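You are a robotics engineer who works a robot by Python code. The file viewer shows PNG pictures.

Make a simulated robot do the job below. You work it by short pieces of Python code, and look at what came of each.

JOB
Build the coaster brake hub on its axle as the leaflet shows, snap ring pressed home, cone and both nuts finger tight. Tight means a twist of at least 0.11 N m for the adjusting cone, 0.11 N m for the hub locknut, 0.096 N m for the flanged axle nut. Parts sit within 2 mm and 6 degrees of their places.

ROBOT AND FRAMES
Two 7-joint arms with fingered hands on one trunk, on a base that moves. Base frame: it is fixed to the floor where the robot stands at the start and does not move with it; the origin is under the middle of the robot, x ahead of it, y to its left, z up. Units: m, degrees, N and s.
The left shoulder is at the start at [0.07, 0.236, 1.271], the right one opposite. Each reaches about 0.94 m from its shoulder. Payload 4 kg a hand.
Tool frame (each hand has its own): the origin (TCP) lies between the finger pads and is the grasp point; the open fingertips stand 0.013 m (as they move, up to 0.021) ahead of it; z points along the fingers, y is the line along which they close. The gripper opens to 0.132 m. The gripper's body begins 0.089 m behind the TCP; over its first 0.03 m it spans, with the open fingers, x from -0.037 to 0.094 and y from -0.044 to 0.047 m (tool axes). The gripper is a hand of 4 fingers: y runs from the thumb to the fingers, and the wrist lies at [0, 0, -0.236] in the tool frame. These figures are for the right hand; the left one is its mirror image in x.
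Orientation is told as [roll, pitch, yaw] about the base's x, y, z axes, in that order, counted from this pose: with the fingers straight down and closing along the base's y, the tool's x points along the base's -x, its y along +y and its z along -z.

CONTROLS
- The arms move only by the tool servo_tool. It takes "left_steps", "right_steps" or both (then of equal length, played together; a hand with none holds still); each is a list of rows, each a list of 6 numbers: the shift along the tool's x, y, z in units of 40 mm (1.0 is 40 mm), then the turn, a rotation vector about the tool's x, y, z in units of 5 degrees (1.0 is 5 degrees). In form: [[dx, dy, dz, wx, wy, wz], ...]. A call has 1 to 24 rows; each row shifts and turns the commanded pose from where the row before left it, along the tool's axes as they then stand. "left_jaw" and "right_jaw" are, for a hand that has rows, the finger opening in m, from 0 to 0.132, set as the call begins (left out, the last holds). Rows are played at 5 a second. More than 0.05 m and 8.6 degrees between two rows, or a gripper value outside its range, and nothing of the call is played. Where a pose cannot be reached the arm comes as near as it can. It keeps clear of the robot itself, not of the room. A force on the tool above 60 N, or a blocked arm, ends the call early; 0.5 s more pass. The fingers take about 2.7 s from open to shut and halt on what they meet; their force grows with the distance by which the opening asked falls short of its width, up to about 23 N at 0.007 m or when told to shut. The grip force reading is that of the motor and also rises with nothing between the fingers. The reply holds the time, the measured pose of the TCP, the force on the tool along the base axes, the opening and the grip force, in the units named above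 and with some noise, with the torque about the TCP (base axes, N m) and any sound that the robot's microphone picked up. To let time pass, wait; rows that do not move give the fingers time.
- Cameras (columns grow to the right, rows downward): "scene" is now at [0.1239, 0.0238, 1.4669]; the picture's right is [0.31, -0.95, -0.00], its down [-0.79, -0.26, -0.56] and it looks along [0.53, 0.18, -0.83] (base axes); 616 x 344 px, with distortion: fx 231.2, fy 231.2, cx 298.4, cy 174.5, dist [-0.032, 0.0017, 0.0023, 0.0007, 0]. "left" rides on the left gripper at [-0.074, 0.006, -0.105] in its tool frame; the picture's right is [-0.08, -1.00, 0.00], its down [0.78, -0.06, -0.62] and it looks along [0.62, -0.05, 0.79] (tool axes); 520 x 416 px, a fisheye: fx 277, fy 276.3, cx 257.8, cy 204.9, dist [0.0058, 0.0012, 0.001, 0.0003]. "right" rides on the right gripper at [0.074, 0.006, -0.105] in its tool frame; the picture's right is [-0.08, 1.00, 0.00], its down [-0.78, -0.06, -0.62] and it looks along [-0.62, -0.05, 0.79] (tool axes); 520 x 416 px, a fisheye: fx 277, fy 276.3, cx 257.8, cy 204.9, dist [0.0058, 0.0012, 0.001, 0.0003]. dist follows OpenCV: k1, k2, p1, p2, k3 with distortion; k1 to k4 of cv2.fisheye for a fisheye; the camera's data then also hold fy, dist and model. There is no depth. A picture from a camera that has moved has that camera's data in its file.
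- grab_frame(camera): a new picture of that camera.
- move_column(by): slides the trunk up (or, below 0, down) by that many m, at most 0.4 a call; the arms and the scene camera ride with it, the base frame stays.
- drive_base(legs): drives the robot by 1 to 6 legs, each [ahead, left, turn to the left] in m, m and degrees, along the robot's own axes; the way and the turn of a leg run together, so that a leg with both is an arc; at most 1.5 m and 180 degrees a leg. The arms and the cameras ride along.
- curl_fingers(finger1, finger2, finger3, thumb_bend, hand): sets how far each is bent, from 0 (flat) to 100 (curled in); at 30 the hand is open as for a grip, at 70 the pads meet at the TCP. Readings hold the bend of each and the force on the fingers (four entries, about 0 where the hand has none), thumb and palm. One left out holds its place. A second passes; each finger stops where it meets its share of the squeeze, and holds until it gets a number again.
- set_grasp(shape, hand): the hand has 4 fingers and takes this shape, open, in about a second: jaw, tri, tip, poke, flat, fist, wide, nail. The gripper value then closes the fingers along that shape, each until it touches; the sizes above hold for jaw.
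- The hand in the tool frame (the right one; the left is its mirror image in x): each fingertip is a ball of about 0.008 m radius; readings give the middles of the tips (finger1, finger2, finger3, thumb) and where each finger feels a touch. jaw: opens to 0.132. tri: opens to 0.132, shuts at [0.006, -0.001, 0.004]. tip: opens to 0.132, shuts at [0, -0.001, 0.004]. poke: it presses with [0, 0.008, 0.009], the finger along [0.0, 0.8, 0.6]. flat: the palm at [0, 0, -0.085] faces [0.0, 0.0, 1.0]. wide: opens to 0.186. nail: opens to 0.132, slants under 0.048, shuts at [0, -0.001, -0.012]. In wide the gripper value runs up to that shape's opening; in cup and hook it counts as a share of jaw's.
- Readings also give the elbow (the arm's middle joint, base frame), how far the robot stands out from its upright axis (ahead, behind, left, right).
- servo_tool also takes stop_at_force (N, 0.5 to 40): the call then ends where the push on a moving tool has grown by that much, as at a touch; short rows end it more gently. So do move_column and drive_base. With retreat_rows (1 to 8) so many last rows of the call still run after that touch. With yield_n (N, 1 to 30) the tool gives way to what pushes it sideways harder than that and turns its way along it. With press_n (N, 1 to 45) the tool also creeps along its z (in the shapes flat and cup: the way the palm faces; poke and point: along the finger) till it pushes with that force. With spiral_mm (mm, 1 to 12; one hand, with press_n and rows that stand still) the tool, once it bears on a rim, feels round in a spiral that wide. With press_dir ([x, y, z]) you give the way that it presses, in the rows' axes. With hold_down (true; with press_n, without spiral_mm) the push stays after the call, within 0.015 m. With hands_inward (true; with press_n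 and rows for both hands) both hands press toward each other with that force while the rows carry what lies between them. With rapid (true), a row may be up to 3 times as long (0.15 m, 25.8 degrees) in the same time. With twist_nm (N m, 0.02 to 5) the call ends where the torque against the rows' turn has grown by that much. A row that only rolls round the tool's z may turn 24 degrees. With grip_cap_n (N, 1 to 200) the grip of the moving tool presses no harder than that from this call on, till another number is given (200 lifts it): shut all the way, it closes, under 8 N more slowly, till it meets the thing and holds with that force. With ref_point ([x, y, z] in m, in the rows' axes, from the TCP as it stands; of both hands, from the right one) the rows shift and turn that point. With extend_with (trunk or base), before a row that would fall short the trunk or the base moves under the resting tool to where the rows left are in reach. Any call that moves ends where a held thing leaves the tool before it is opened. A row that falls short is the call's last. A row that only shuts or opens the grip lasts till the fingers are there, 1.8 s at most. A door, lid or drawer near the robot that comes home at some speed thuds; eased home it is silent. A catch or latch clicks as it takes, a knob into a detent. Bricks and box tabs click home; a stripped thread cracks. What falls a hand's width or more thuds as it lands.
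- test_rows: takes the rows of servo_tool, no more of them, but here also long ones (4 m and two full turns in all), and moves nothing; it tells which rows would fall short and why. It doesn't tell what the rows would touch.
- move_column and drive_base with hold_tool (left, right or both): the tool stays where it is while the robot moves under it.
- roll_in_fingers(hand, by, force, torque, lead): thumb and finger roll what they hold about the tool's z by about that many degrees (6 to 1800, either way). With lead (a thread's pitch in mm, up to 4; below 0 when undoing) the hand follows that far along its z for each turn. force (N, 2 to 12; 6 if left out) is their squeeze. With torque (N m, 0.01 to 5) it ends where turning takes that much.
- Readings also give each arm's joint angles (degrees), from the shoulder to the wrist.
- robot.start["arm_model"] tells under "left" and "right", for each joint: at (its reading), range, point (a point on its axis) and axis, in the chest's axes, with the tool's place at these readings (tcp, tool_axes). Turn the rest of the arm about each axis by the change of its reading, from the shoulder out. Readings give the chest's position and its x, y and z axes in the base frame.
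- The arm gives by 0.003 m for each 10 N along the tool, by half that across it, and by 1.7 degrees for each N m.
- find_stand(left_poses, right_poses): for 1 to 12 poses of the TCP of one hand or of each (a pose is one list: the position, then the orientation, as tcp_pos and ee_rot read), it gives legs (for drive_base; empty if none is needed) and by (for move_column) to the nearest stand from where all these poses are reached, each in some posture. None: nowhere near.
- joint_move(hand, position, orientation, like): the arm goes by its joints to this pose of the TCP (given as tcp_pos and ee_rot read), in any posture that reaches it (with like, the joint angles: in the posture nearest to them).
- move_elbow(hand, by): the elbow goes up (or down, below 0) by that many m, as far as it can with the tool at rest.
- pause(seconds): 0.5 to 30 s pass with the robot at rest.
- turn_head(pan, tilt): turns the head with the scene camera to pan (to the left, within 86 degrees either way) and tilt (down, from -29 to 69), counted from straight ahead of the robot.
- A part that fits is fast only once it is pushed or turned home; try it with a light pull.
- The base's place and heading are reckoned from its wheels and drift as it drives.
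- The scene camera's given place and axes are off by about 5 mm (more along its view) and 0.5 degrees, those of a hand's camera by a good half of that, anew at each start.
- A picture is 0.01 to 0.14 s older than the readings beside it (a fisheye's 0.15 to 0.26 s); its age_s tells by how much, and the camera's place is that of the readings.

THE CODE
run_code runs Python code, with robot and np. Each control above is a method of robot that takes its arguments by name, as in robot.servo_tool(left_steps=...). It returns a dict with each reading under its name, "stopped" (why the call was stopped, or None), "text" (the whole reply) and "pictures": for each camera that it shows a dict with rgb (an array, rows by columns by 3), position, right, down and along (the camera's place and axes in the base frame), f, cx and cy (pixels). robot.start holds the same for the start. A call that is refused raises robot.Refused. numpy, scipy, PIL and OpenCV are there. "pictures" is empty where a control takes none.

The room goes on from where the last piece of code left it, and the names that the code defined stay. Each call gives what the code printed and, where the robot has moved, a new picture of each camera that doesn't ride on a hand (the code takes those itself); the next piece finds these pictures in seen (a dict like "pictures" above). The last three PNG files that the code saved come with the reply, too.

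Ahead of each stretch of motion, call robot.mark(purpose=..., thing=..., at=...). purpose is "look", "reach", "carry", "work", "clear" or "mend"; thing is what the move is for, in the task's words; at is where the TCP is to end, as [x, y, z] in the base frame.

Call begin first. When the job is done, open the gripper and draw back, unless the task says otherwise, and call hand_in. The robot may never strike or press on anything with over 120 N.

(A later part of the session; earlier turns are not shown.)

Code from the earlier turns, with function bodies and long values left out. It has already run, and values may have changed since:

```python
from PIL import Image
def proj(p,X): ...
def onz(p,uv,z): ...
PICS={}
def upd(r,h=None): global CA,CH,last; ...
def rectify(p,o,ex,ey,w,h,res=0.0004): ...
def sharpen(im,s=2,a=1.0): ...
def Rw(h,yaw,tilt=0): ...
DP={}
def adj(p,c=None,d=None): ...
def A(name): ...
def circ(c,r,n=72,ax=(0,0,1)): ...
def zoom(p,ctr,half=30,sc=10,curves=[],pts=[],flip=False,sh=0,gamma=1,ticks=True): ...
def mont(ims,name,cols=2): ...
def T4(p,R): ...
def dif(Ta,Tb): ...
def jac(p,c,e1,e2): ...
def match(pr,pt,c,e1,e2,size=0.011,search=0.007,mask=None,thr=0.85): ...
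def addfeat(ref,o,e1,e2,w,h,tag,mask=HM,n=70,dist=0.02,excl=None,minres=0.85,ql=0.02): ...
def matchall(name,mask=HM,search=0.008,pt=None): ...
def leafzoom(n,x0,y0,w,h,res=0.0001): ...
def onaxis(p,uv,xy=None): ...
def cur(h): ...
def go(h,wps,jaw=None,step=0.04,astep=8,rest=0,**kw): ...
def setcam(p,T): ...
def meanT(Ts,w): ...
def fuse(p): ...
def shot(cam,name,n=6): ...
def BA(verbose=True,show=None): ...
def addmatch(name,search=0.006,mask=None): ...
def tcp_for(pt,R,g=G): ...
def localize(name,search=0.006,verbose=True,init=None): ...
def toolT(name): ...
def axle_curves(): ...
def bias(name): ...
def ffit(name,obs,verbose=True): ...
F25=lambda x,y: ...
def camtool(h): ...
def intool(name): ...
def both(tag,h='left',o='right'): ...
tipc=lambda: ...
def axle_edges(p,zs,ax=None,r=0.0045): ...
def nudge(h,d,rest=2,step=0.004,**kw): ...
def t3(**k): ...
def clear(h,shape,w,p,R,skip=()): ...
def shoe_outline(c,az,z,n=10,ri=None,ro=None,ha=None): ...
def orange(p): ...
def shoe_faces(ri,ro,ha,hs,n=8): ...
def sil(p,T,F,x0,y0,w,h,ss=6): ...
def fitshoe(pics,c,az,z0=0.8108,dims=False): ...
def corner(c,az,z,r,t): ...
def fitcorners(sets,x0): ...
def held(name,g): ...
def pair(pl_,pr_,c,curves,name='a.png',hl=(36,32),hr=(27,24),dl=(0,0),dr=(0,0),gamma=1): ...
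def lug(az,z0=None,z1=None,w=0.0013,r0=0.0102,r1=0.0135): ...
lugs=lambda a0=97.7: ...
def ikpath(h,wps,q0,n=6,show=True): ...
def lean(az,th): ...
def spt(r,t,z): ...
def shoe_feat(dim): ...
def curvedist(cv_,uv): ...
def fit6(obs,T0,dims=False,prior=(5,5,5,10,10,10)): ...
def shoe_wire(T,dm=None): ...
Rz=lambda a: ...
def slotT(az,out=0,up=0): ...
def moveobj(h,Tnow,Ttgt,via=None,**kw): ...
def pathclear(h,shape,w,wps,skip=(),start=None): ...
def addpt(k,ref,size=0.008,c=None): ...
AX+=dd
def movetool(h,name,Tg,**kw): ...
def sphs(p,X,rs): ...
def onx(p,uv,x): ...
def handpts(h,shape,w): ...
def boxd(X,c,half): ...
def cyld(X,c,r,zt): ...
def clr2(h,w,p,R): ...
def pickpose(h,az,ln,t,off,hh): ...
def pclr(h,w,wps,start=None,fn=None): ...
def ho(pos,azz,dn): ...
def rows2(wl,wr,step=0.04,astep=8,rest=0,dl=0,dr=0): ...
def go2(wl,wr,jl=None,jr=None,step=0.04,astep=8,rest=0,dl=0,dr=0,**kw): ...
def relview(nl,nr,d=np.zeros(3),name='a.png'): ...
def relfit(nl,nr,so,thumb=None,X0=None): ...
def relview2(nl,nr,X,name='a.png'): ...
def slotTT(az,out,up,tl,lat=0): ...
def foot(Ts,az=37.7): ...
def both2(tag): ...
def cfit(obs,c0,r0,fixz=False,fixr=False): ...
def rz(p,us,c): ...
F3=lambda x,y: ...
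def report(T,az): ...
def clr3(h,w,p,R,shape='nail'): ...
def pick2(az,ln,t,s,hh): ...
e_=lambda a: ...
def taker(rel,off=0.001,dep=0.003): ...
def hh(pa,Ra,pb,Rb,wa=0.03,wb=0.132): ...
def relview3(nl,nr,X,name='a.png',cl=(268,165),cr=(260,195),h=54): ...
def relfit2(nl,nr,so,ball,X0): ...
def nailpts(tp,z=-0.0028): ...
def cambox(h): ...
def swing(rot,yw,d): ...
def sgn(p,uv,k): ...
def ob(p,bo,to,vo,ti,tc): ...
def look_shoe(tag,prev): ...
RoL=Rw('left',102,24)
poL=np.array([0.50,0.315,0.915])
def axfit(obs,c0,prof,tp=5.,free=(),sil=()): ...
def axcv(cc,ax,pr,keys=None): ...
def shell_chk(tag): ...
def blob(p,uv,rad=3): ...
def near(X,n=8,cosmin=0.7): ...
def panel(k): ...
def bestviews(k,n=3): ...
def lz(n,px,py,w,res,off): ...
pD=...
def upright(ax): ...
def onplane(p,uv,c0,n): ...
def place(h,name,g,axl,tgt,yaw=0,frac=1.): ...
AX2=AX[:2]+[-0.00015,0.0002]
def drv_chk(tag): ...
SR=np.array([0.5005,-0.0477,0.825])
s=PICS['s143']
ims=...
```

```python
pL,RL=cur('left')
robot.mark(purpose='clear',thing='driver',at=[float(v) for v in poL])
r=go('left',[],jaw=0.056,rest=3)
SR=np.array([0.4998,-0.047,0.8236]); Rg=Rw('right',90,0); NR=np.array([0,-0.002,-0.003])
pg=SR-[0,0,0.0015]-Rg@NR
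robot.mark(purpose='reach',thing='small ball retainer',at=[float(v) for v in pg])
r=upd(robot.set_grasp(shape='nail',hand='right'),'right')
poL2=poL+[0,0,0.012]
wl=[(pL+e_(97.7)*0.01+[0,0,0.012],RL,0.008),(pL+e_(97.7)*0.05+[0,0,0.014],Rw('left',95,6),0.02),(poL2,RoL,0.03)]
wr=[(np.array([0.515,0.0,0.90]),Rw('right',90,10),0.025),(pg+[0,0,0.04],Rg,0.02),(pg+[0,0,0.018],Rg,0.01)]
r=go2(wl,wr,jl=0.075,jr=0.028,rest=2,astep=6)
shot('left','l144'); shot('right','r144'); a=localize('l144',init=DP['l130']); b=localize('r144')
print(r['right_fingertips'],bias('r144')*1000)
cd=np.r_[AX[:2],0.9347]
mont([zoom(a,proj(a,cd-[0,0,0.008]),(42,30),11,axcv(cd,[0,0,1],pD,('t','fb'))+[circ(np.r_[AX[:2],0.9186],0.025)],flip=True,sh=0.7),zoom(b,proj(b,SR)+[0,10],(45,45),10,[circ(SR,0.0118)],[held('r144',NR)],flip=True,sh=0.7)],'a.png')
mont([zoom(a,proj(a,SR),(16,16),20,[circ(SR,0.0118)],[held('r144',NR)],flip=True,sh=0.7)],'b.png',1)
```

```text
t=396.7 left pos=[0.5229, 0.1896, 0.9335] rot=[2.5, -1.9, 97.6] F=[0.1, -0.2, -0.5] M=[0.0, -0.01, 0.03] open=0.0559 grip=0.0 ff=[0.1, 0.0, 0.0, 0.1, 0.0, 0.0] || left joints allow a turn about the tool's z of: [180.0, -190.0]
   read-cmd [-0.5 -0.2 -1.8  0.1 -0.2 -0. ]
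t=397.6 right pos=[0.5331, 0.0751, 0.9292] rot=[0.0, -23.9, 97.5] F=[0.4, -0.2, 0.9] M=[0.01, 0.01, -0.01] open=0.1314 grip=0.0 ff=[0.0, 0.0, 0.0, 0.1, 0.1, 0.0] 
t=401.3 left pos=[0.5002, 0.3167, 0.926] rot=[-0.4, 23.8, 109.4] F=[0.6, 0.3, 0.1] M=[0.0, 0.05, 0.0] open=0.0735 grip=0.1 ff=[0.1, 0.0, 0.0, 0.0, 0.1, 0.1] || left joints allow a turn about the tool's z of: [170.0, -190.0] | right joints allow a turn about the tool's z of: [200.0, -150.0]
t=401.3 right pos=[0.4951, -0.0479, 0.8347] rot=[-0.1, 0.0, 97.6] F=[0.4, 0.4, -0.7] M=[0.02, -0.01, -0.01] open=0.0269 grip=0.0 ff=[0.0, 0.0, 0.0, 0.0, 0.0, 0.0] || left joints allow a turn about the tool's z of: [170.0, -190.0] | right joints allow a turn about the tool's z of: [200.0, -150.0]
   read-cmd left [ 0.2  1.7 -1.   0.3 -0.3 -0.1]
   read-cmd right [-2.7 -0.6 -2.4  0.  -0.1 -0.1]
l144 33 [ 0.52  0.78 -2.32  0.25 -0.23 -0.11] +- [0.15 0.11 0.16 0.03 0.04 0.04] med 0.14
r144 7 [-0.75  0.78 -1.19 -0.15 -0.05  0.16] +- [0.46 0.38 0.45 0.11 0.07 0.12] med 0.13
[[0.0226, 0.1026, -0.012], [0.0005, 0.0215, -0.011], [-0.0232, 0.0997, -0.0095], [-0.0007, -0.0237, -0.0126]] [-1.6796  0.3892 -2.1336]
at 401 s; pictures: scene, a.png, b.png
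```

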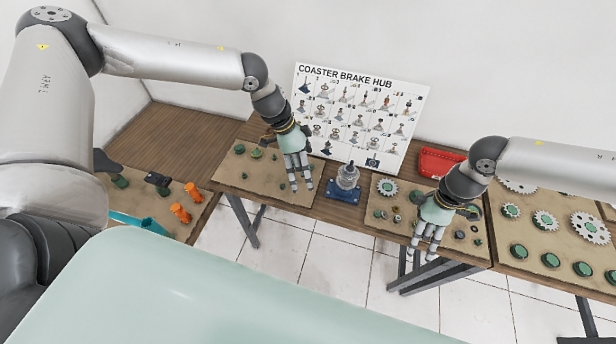

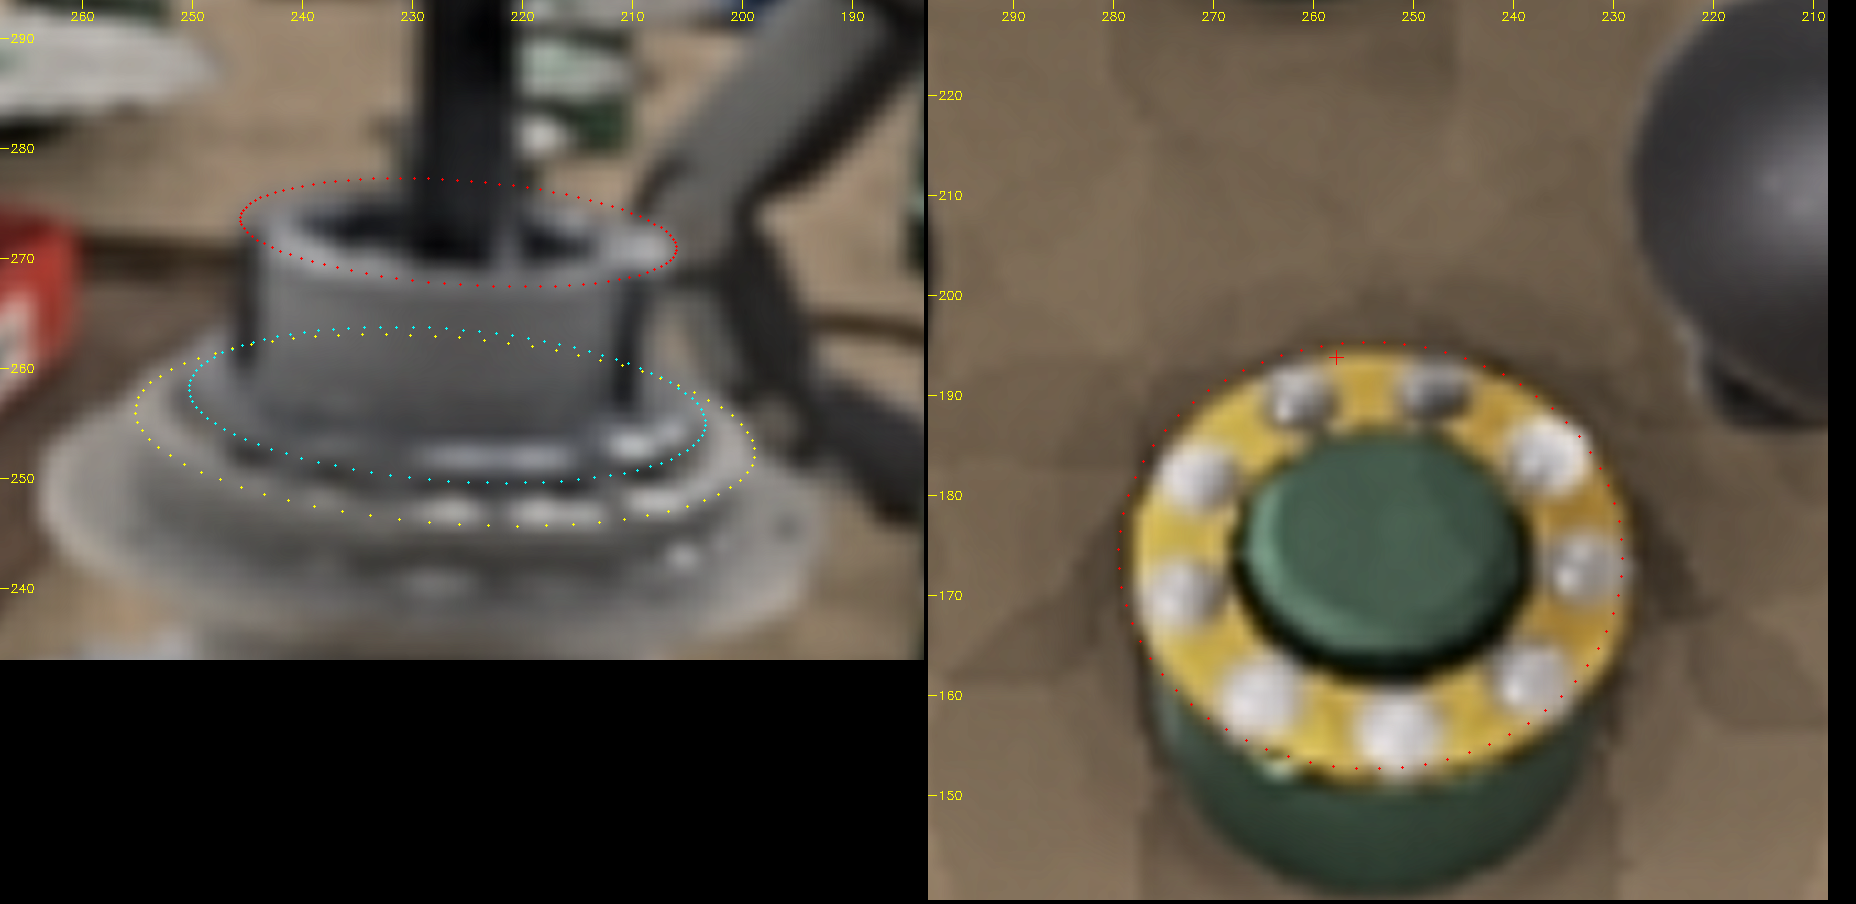

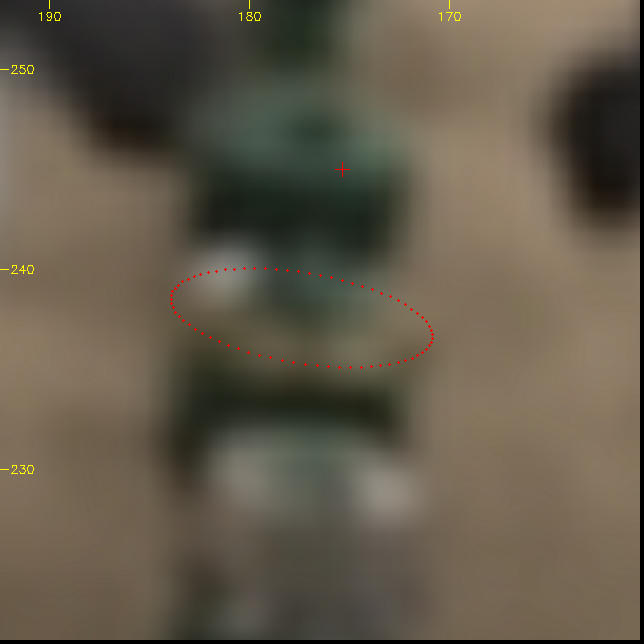

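```python
SR=np.array([0.5003,-0.0473,0.8236])
Tg=T4(np.r_[SR[:2],0.8218]-Rg@NR,Rg)
r=movetool('right','r144',Tg,via=[(0,0,0.006)],step=0.003,rest=2)
shot('right','r145'); b=localize('r145'); print(dif(toolT('r145'),Tg))
mont([zoom(b,proj(b,SR),(56,40),14,[circ(SR,0.0118)],[held('r145',NR)],flip=True,sh=0.7)],'a.png',1)
```

```text
t=402.5 right pos=[0.4988, -0.0471, 0.8181] rot=[-0.1, 0.0, 97.6] F=[0.6, 0.3, -0.3] M=[0.02, 0.01, 0.0] open=0.0269 grip=0.0 ff=[0.1, 0.0, 0.1, 0.0, 0.0, 0.0] || right joints allow a turn about the tool's z of: [200.0, -150.0]
   read-cmd [-1.2  0.9 -2.8 -0.1 -0.2  0. ]
r145 8 [-1.16  1.01 -1.   -0.14 -0.12  0.28] +- [0.46 0.45 0.47 0.12 0.07 0.12] med 0.14
[ 0.1749  0.735   0.0084 -0.0497 -0.1019  0.166 ]
at 403 s; pictures: scene, a.png
```

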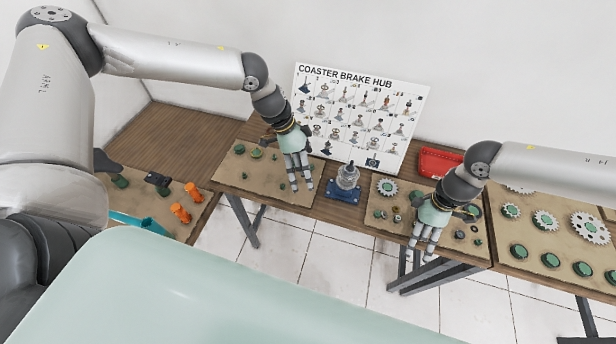

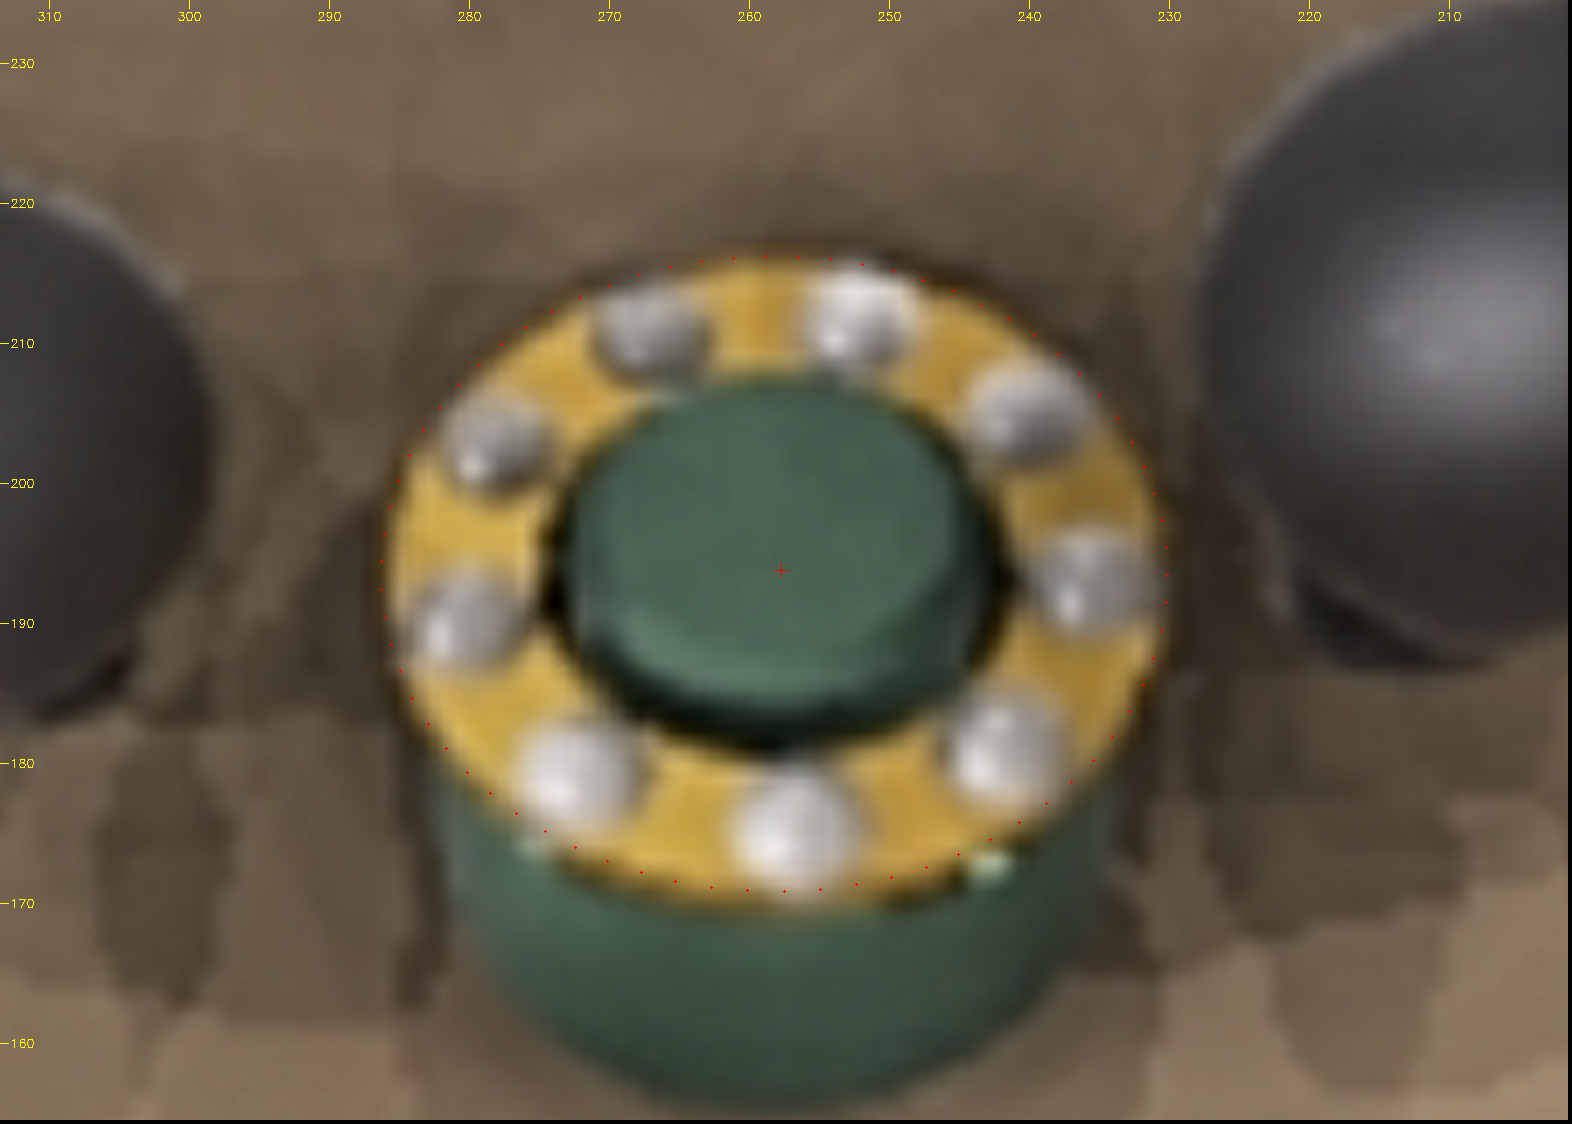

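```python
r=go('right',[],jaw=0.0,rest=4,grip_cap_n=5)
print(r['right_fingertips'],r.get('right_touch'))
tc=r.get('right_touch')
if tc and tc[1] and tc[3]:
    pc,Rc=cur('right')
    robot.mark(purpose='carry',thing='small ball retainer',at=[float(AX[0]),float(AX[1]),0.933])
    r=go('right',[(pc+[0,0,0.006],Rc,0.002),(pc+[0,0,0.016],Rc,0.005)],rest=1)
    print(r['right_fingertips'],r.get('right_touch'))
shot('right','r146'); b=intool('r146')
mont([zoom(b,(260,195),(56,40),14,[circ([0,-0.0005,-0.004],0.0118)],flip=True,sh=0.7)],'a.png',1)
```

```text
t=404.4 right pos=[0.4988, -0.0472, 0.8185] rot=[-0.1, 0.0, 97.6] F=[0.8, -0.1, 1.4] M=[-0.02, 0.02, 0.0] open=0.0153 grip=5.0 ff=[0.0, 4.6, 0.0, 0.0, 4.8, 0.0] || right joints allow a turn about the tool's z of: [200.0, -150.0]
   read-cmd [-1.2  0.8 -2.4 -0.1 -0.2  0. ]
[[0.0231, 0.0859, 0.0001], [-0.0004, 0.015, -0.0112], [-0.0229, 0.0905, -0.0015], [0.0, -0.0197, -0.0118]] [None, [0.0008, 0.0091, -0.0038], None, [0.0, -0.0126, -0.0037]]
t=405.8 right pos=[0.4976, -0.0463, 0.8352] rot=[-0.1, -0.1, 97.6] F=[-0.3, 0.4, 0.1] M=[0.03, -0.03, -0.02] open=0.0156 grip=5.3 ff=[0.1, 4.1, 0.0, 0.1, 4.0, 0.0] || right joints allow a turn about the tool's z of: [200.0, -150.0]
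   read-cmd [-2.4  1.7 -1.7 -0.  -0.2  0. ]
[[0.0225, 0.0824, 0.0014], [-0.0004, 0.015, -0.0112], [-0.0221, 0.0827, 0.0011], [-0.0002, -0.0189, -0.0122]] [None, [0.0015, 0.0095, -0.0035], None, [-0.0004, -0.0125, -0.0044]]
at 406 s; pictures: scene, a.png
```

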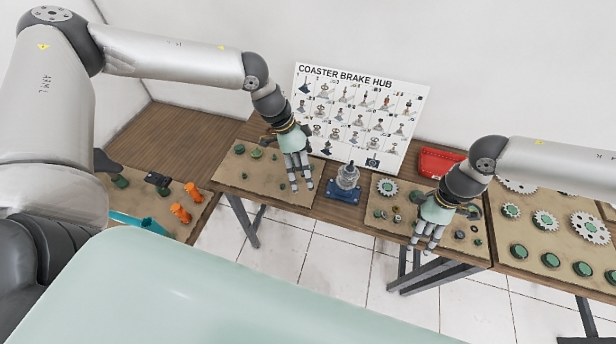

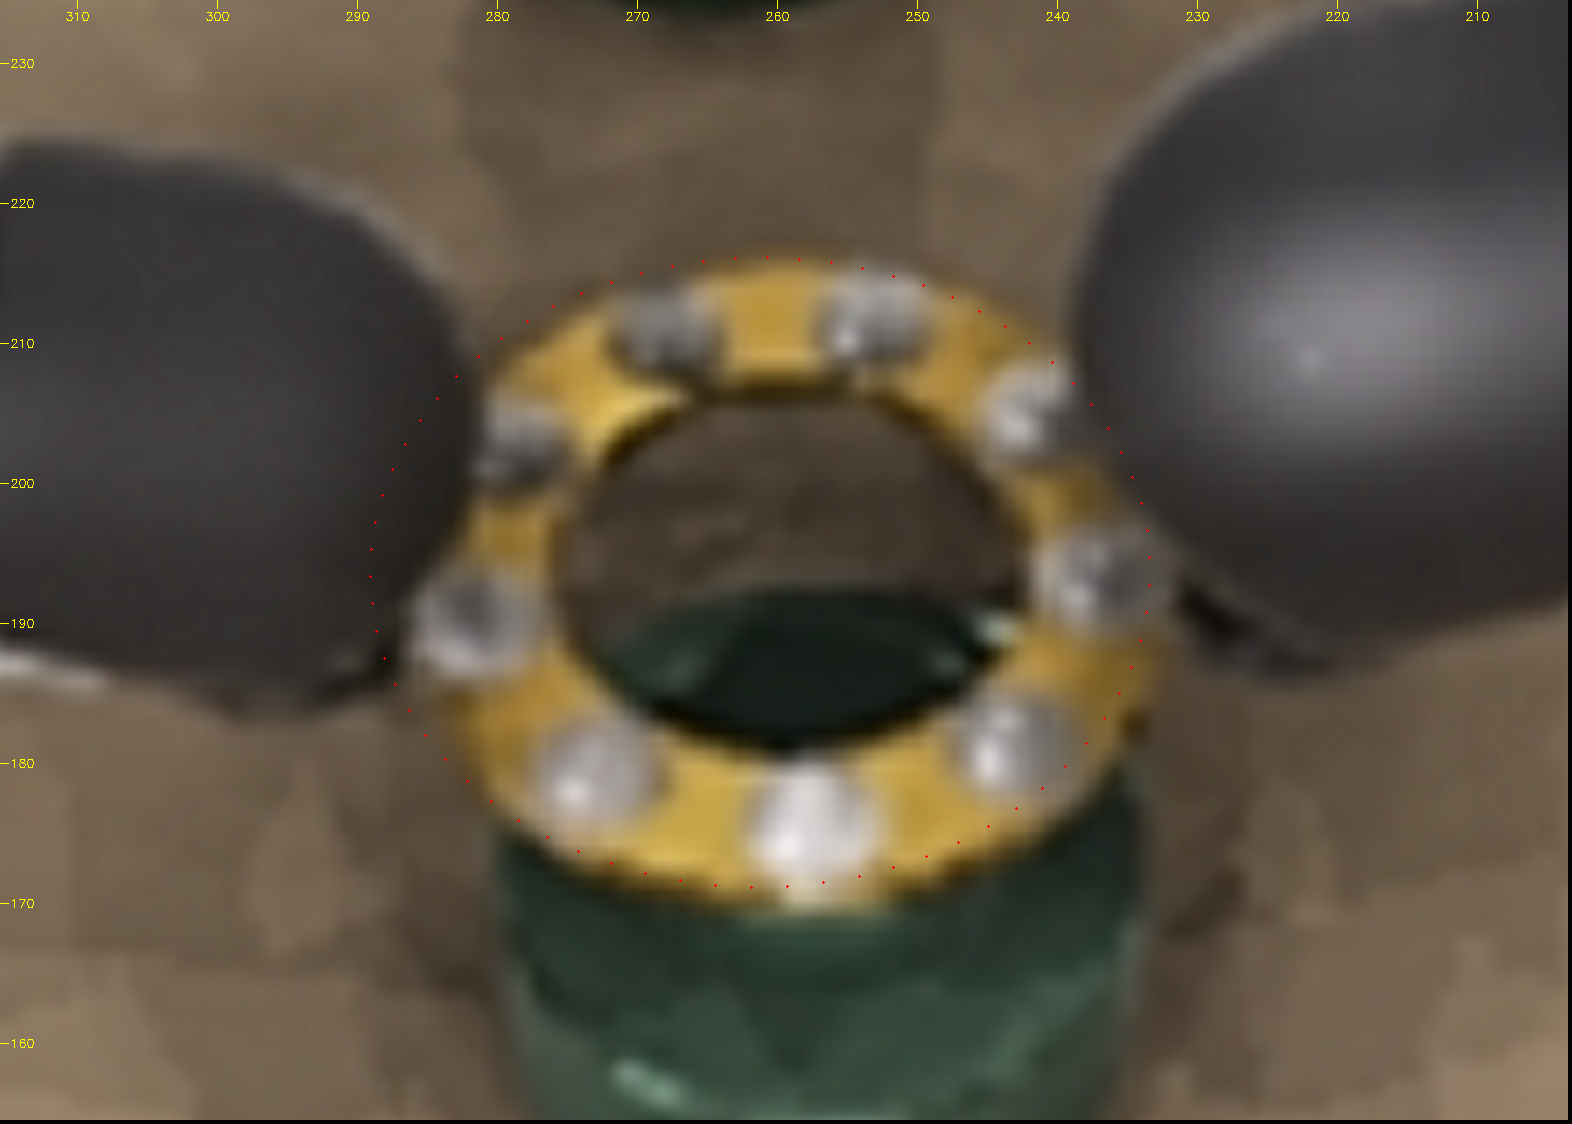

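```python
gR=np.array([0.0,-0.0014,-0.004]); pc,Rc=cur('right')
pa=np.r_[AX2,0.977]-Rg@gR+[0,0,0.001]
w=[(pc+[0,0.004,0.03],Rg,0.02),(np.array([0.507,0.03,0.93]),Rg,0.035),(np.array([0.516,0.125,0.975]),Rg,0.035),(pa+[-0.001,-0.01,0.002],Rg,0.025),(pa,Rg,0.006)]
r=go('right',w,rest=2); print(r.get('right_touch'))
def ring_chk(tag,g,rr,zs=None,h='right',hl=(30,24),hw=(50,45)):
    a,b=both2(tag) if h=='right' else both(tag)[::-1]
    cc=held(h[0]+tag,g); print('ring',((cc[:2]-AX2)*1000).round(2),cc[2].round(4))
    cv_=[circ(cc,rr),circ(np.r_[AX[:2],0.9695],0.0043)]+([circ(np.r_[AX2,z],r_) for r_,z in zs] if zs else [])
    mont([zoom(a,proj(a,cc)+[0,-3],hl,int(470/hl[0]),cv_,flip=True,sh=0.7),zoom(b,proj(b,cc)+[0,-5],hw,int(470/hw[0]),cv_,flip=True,sh=0.7)],'a.png')
    return a,b,cc
a,b,cc=ring_chk('147',gR,0.0118)
```

```text
t=409.7 right pos=[0.5184, 0.1929, 0.9728] rot=[0.0, 0.2, 97.5] F=[-0.5, -0.2, -0.1] M=[-0.01, -0.01, 0.0] open=0.0156 grip=5.0 ff=[0.1, 4.1, 0.1, 0.1, 4.1, 0.0] || right joints allow a turn about the tool's z of: [180.0, -180.0]
   read-cmd [-2.3 -0.1 -1.2 -0.2 -0.  -0.2]
[None, [0.0016, 0.0099, -0.0042], None, [0.0012, -0.0136, -0.004]]
l147 33 [ 0.86  0.82 -1.93  0.05  0.06 -0.09] +- [0.16 0.12 0.17 0.03 0.04 0.04] med 0.15
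r147 28 [-0.78  1.   -1.36 -0.14  0.15  0.09] +- [0.15 0.17 0.17 0.05 0.06 0.04] med 0.07
ring [-1.61  0.93] 0.9761
at 410 s; pictures: scene, a.png
```

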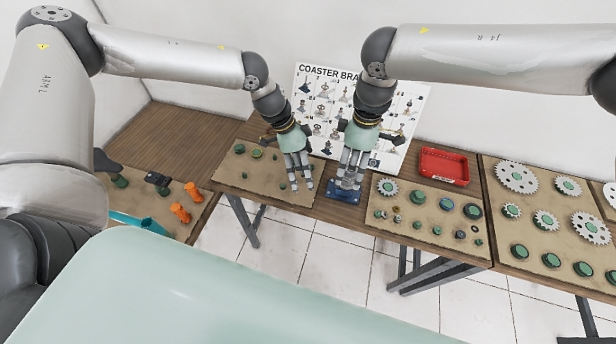

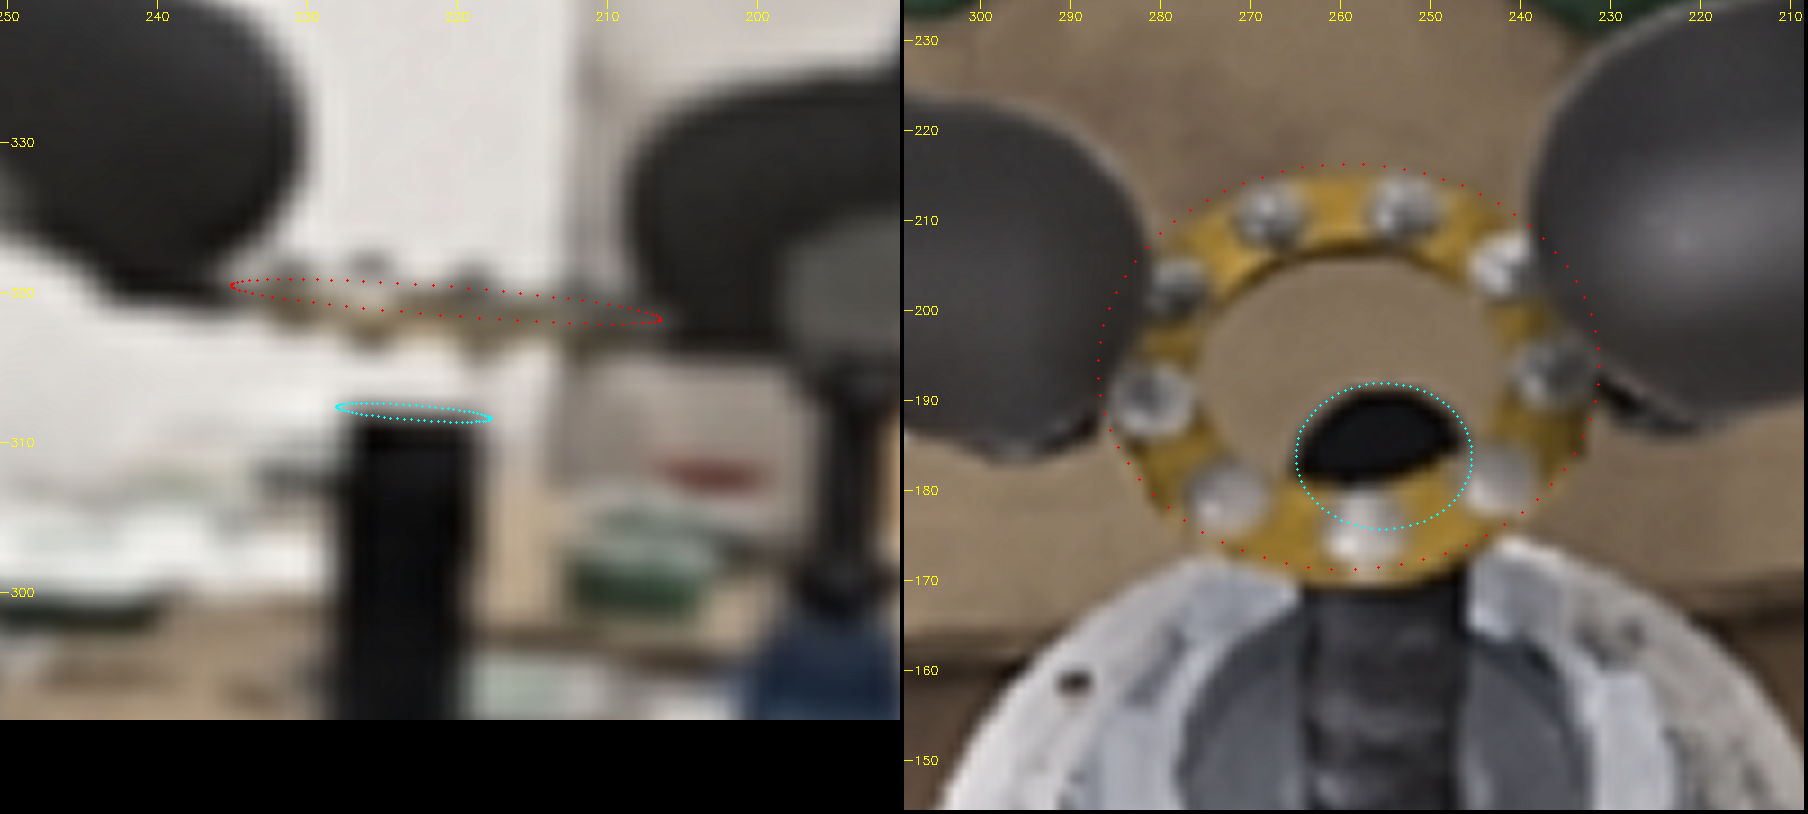

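```python
gR=gR+[0.0002,0,0.0003]
pc,Rc=cur('right'); p1=pc+[0.0013,-0.0004,0]
r=go('right',[(p1+[0,0,-0.002],Rc,0.002),(p1+[0,0,-0.012],Rc,0.004),(p1+[0,0,-0.030],Rc,0.008),(p1+[0,0,-0.035],Rc,0.004)],rest=2)
print(r.get('right_touch'))
a,b,cc=ring_chk('148',gR,0.0118,[(0.0122,0.9345),(0.0173,0.9345)])
```

```text
t=412.5 right pos=[0.521, 0.1928, 0.9375] rot=[0.0, 0.2, 97.5] F=[0.2, -0.9, -0.1] M=[-0.01, 0.01, -0.01] open=0.0148 grip=4.8 ff=[0.1, 4.0, 0.0, 0.1, 4.0, 0.0] || right joints allow a turn about the tool's z of: [180.0, -180.0]
   read-cmd [-1.   0.2 -1.5 -0.2 -0.  -0.2]
[None, [0.0011, 0.0085, -0.0048], None, [0.001, -0.0142, -0.0033]]
l148 32 [ 0.97  0.79 -2.04  0.06  0.02 -0.09] +- [0.15 0.12 0.17 0.03 0.05 0.04] med 0.13
r148 20 [-0.52 -0.78 -2.37 -0.15  0.1   0.05] +- [0.14 0.18 0.23 0.05 0.08 0.05] med 0.08
ring [ 0.49 -1.44] 0.9397
at 413 s; pictures: scene, a.png
```

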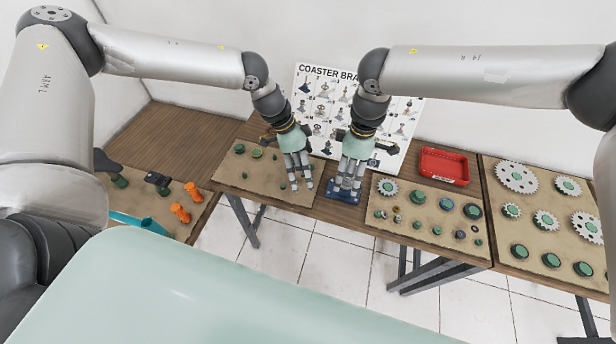

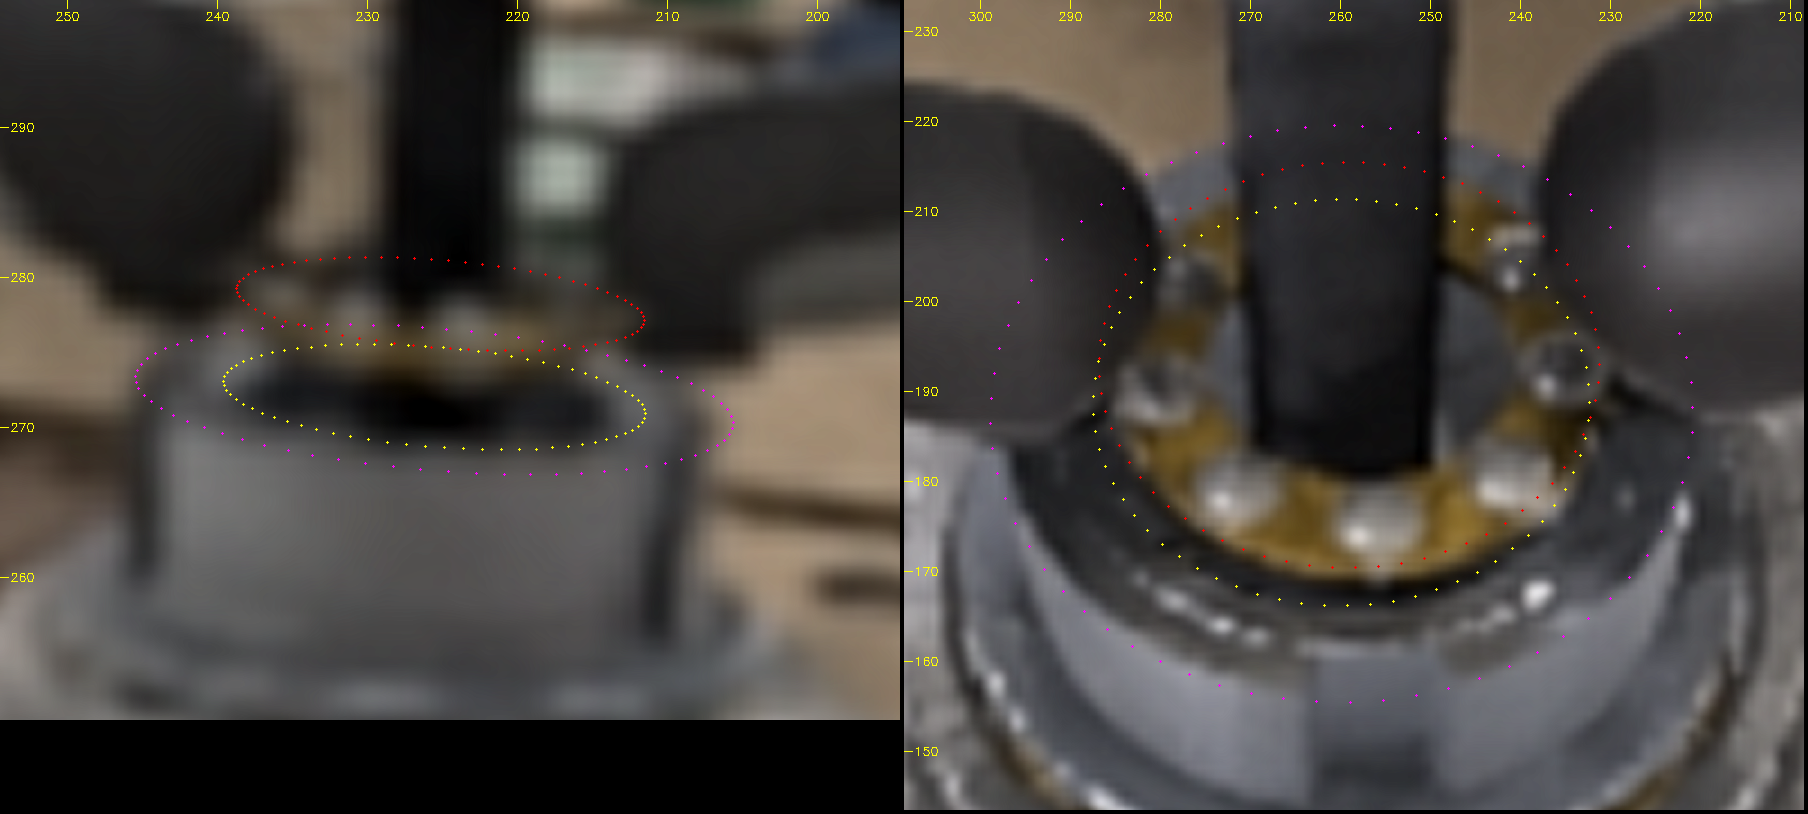

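```python
pc,Rc=cur('right'); p1=pc+[-0.0002,0.0012,0]
r=go('right',[(p1+[0,0,-0.0008],Rc,0.0008),(p1+[0,0,-0.006],Rc,0.0007)],rest=2,stop_at_force=2)
print(r.get('right_touch'))
a,b,cc=ring_chk('149',gR,0.0118,[(0.0122,0.9345),(0.0173,0.9345)])
```

```text
t=415.2 right pos=[0.5201, 0.1937, 0.9322] rot=[-0.1, 0.2, 97.5] F=[-0.3, 0.4, 0.9] M=[0.01, -0.01, 0.07] open=0.0149 grip=4.9 ff=[0.1, 4.3, 0.1, 0.0, 4.9, 0.1] STOPPED: stopped in row 11 (right hand): the force on the tool changed by as much as was asked; the commanded pose now lies on the row's line, as far along as the tool got || right joints allow a turn about the tool's z of: [180.0, -180.0] | stopped in row 11 (right hand): the force on the tool changed by as much as was asked; the commanded pose now lies on the row's line, as far along as the tool got
[None, [0.0015, 0.0085, -0.0042], None, [0.0003, -0.014, -0.0032]]
l149 32 [ 1.01  0.86 -2.11  0.06  0.05 -0.08] +- [0.15 0.12 0.16 0.03 0.04 0.04] med 0.15
r149 19 [ 0.96  0.09 -0.21 -0.05  0.13  0.12] +- [0.14 0.19 0.26 0.06 0.09 0.06] med 0.07
ring [0.92 0.36] 0.9356
at 415 s; pictures: scene, a.png
```

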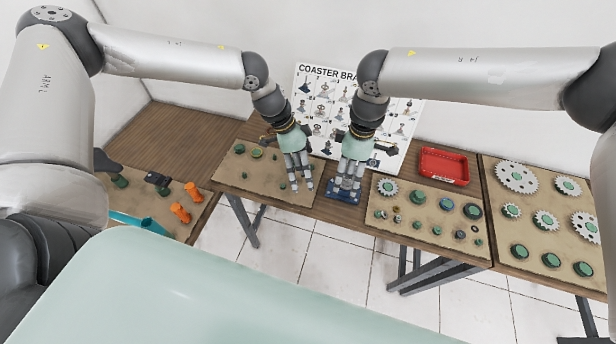

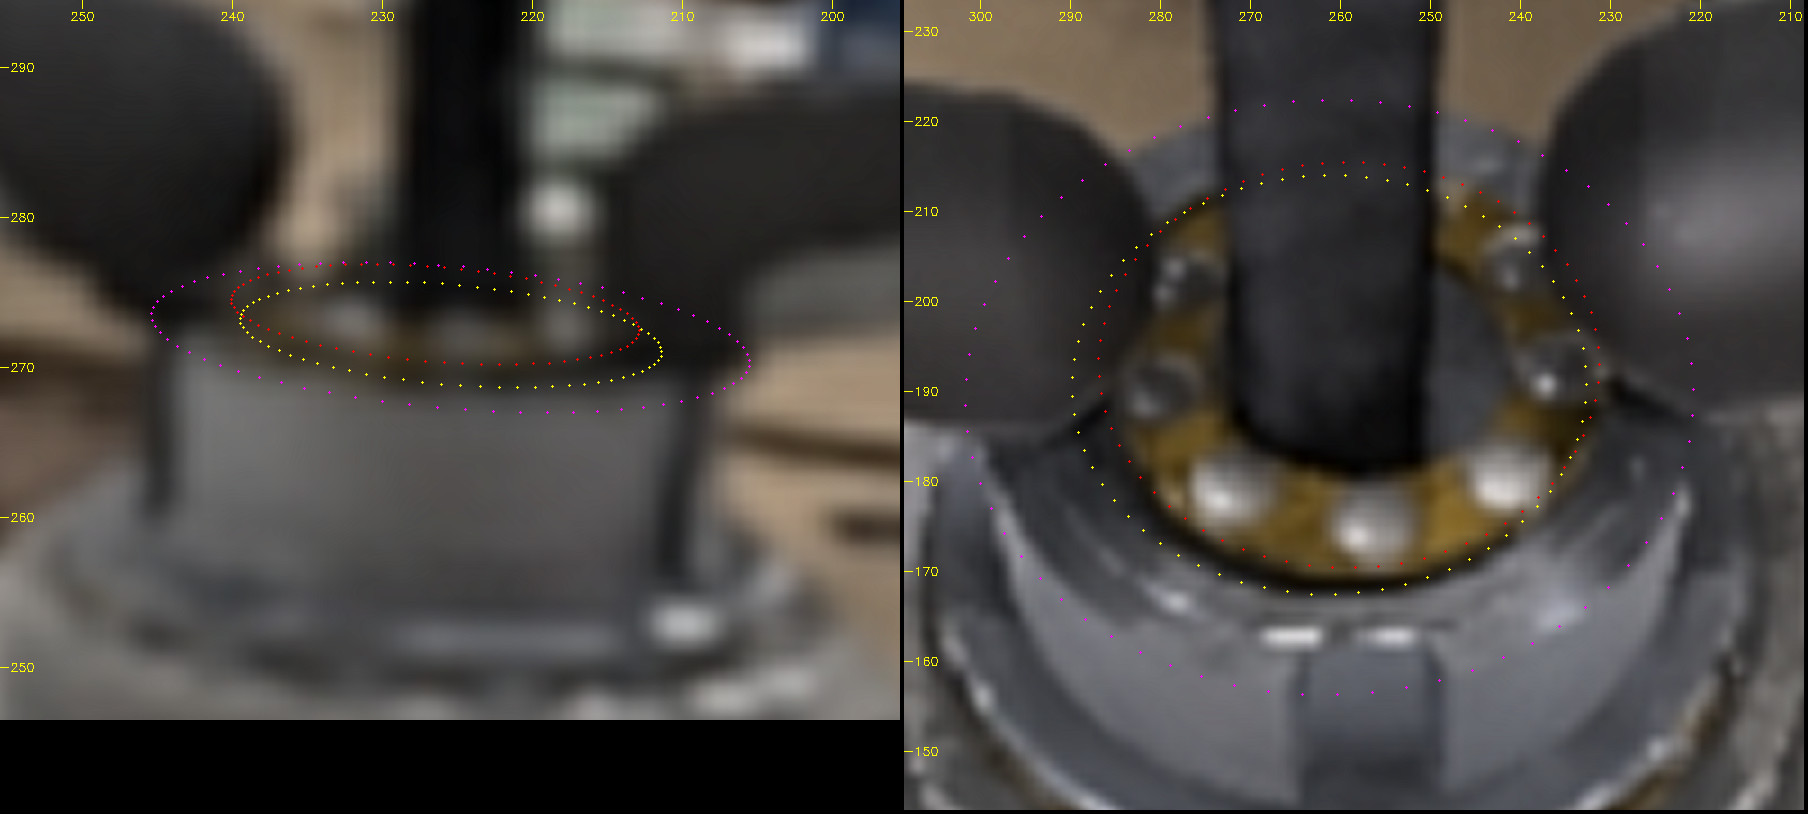

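```python
pc,Rc=cur('right')
robot.mark(purpose='clear',thing='small ball retainer',at=[float(v) for v in pc+[0,0,0.012]])
r=go('right',[],jaw=0.028,rest=2)
r=go('right',[(pc+[0,0,0.012],Rc,0.006)],rest=1)
a,b=both2('150')
cc=np.r_[AX2,0.9325]; cv_=[circ(cc,0.0118),circ(np.r_[AX2,0.9345],0.0122),circ(np.r_[AX2,0.9345],0.0173)]
mont([zoom(a,proj(a,cc)+[0,-3],(30,24),15,[],flip=True,sh=0.7,gamma=0.8),zoom(b,proj(b,cc)+[0,-3],(45,42),11,cv_,flip=True,sh=0.7,gamma=0.8)],'a.png')
```

```text
t=417.1 right pos=[0.5201, 0.1937, 0.9319] rot=[0.0, 0.2, 97.5] F=[0.2, 0.7, -0.2] M=[0.0, -0.02, 0.01] open=0.0279 grip=0.0 ff=[0.0, 0.1, 0.1, 0.0, 0.1, 0.0] || right joints allow a turn about the tool's z of: [180.0, -180.0]
   read-cmd [ 0.   0.  -0.3 -0.   0.1 -0. ]
t=418.1 right pos=[0.5214, 0.1942, 0.9436] rot=[0.0, 0.2, 97.5] F=[0.8, -0.6, 0.7] M=[0.05, 0.0, 0.0] open=0.0278 grip=0.1 ff=[0.0, 0.1, 0.0, 0.0, 0.0, 0.0] || right joints allow a turn about the tool's z of: [180.0, -180.0]
   read-cmd [ 1.3  0.5 -0.6 -0.   0.1 -0. ]
l150 32 [ 0.9   0.88 -2.05  0.05  0.02 -0.1 ] +- [0.16 0.12 0.17 0.03 0.05 0.04] med 0.14
r150 21 [ 0.1   0.83 -0.23 -0.07  0.22  0.17] +- [0.13 0.16 0.2  0.05 0.07 0.04] med 0.10
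at 418 s; pictures: scene, a.png
```

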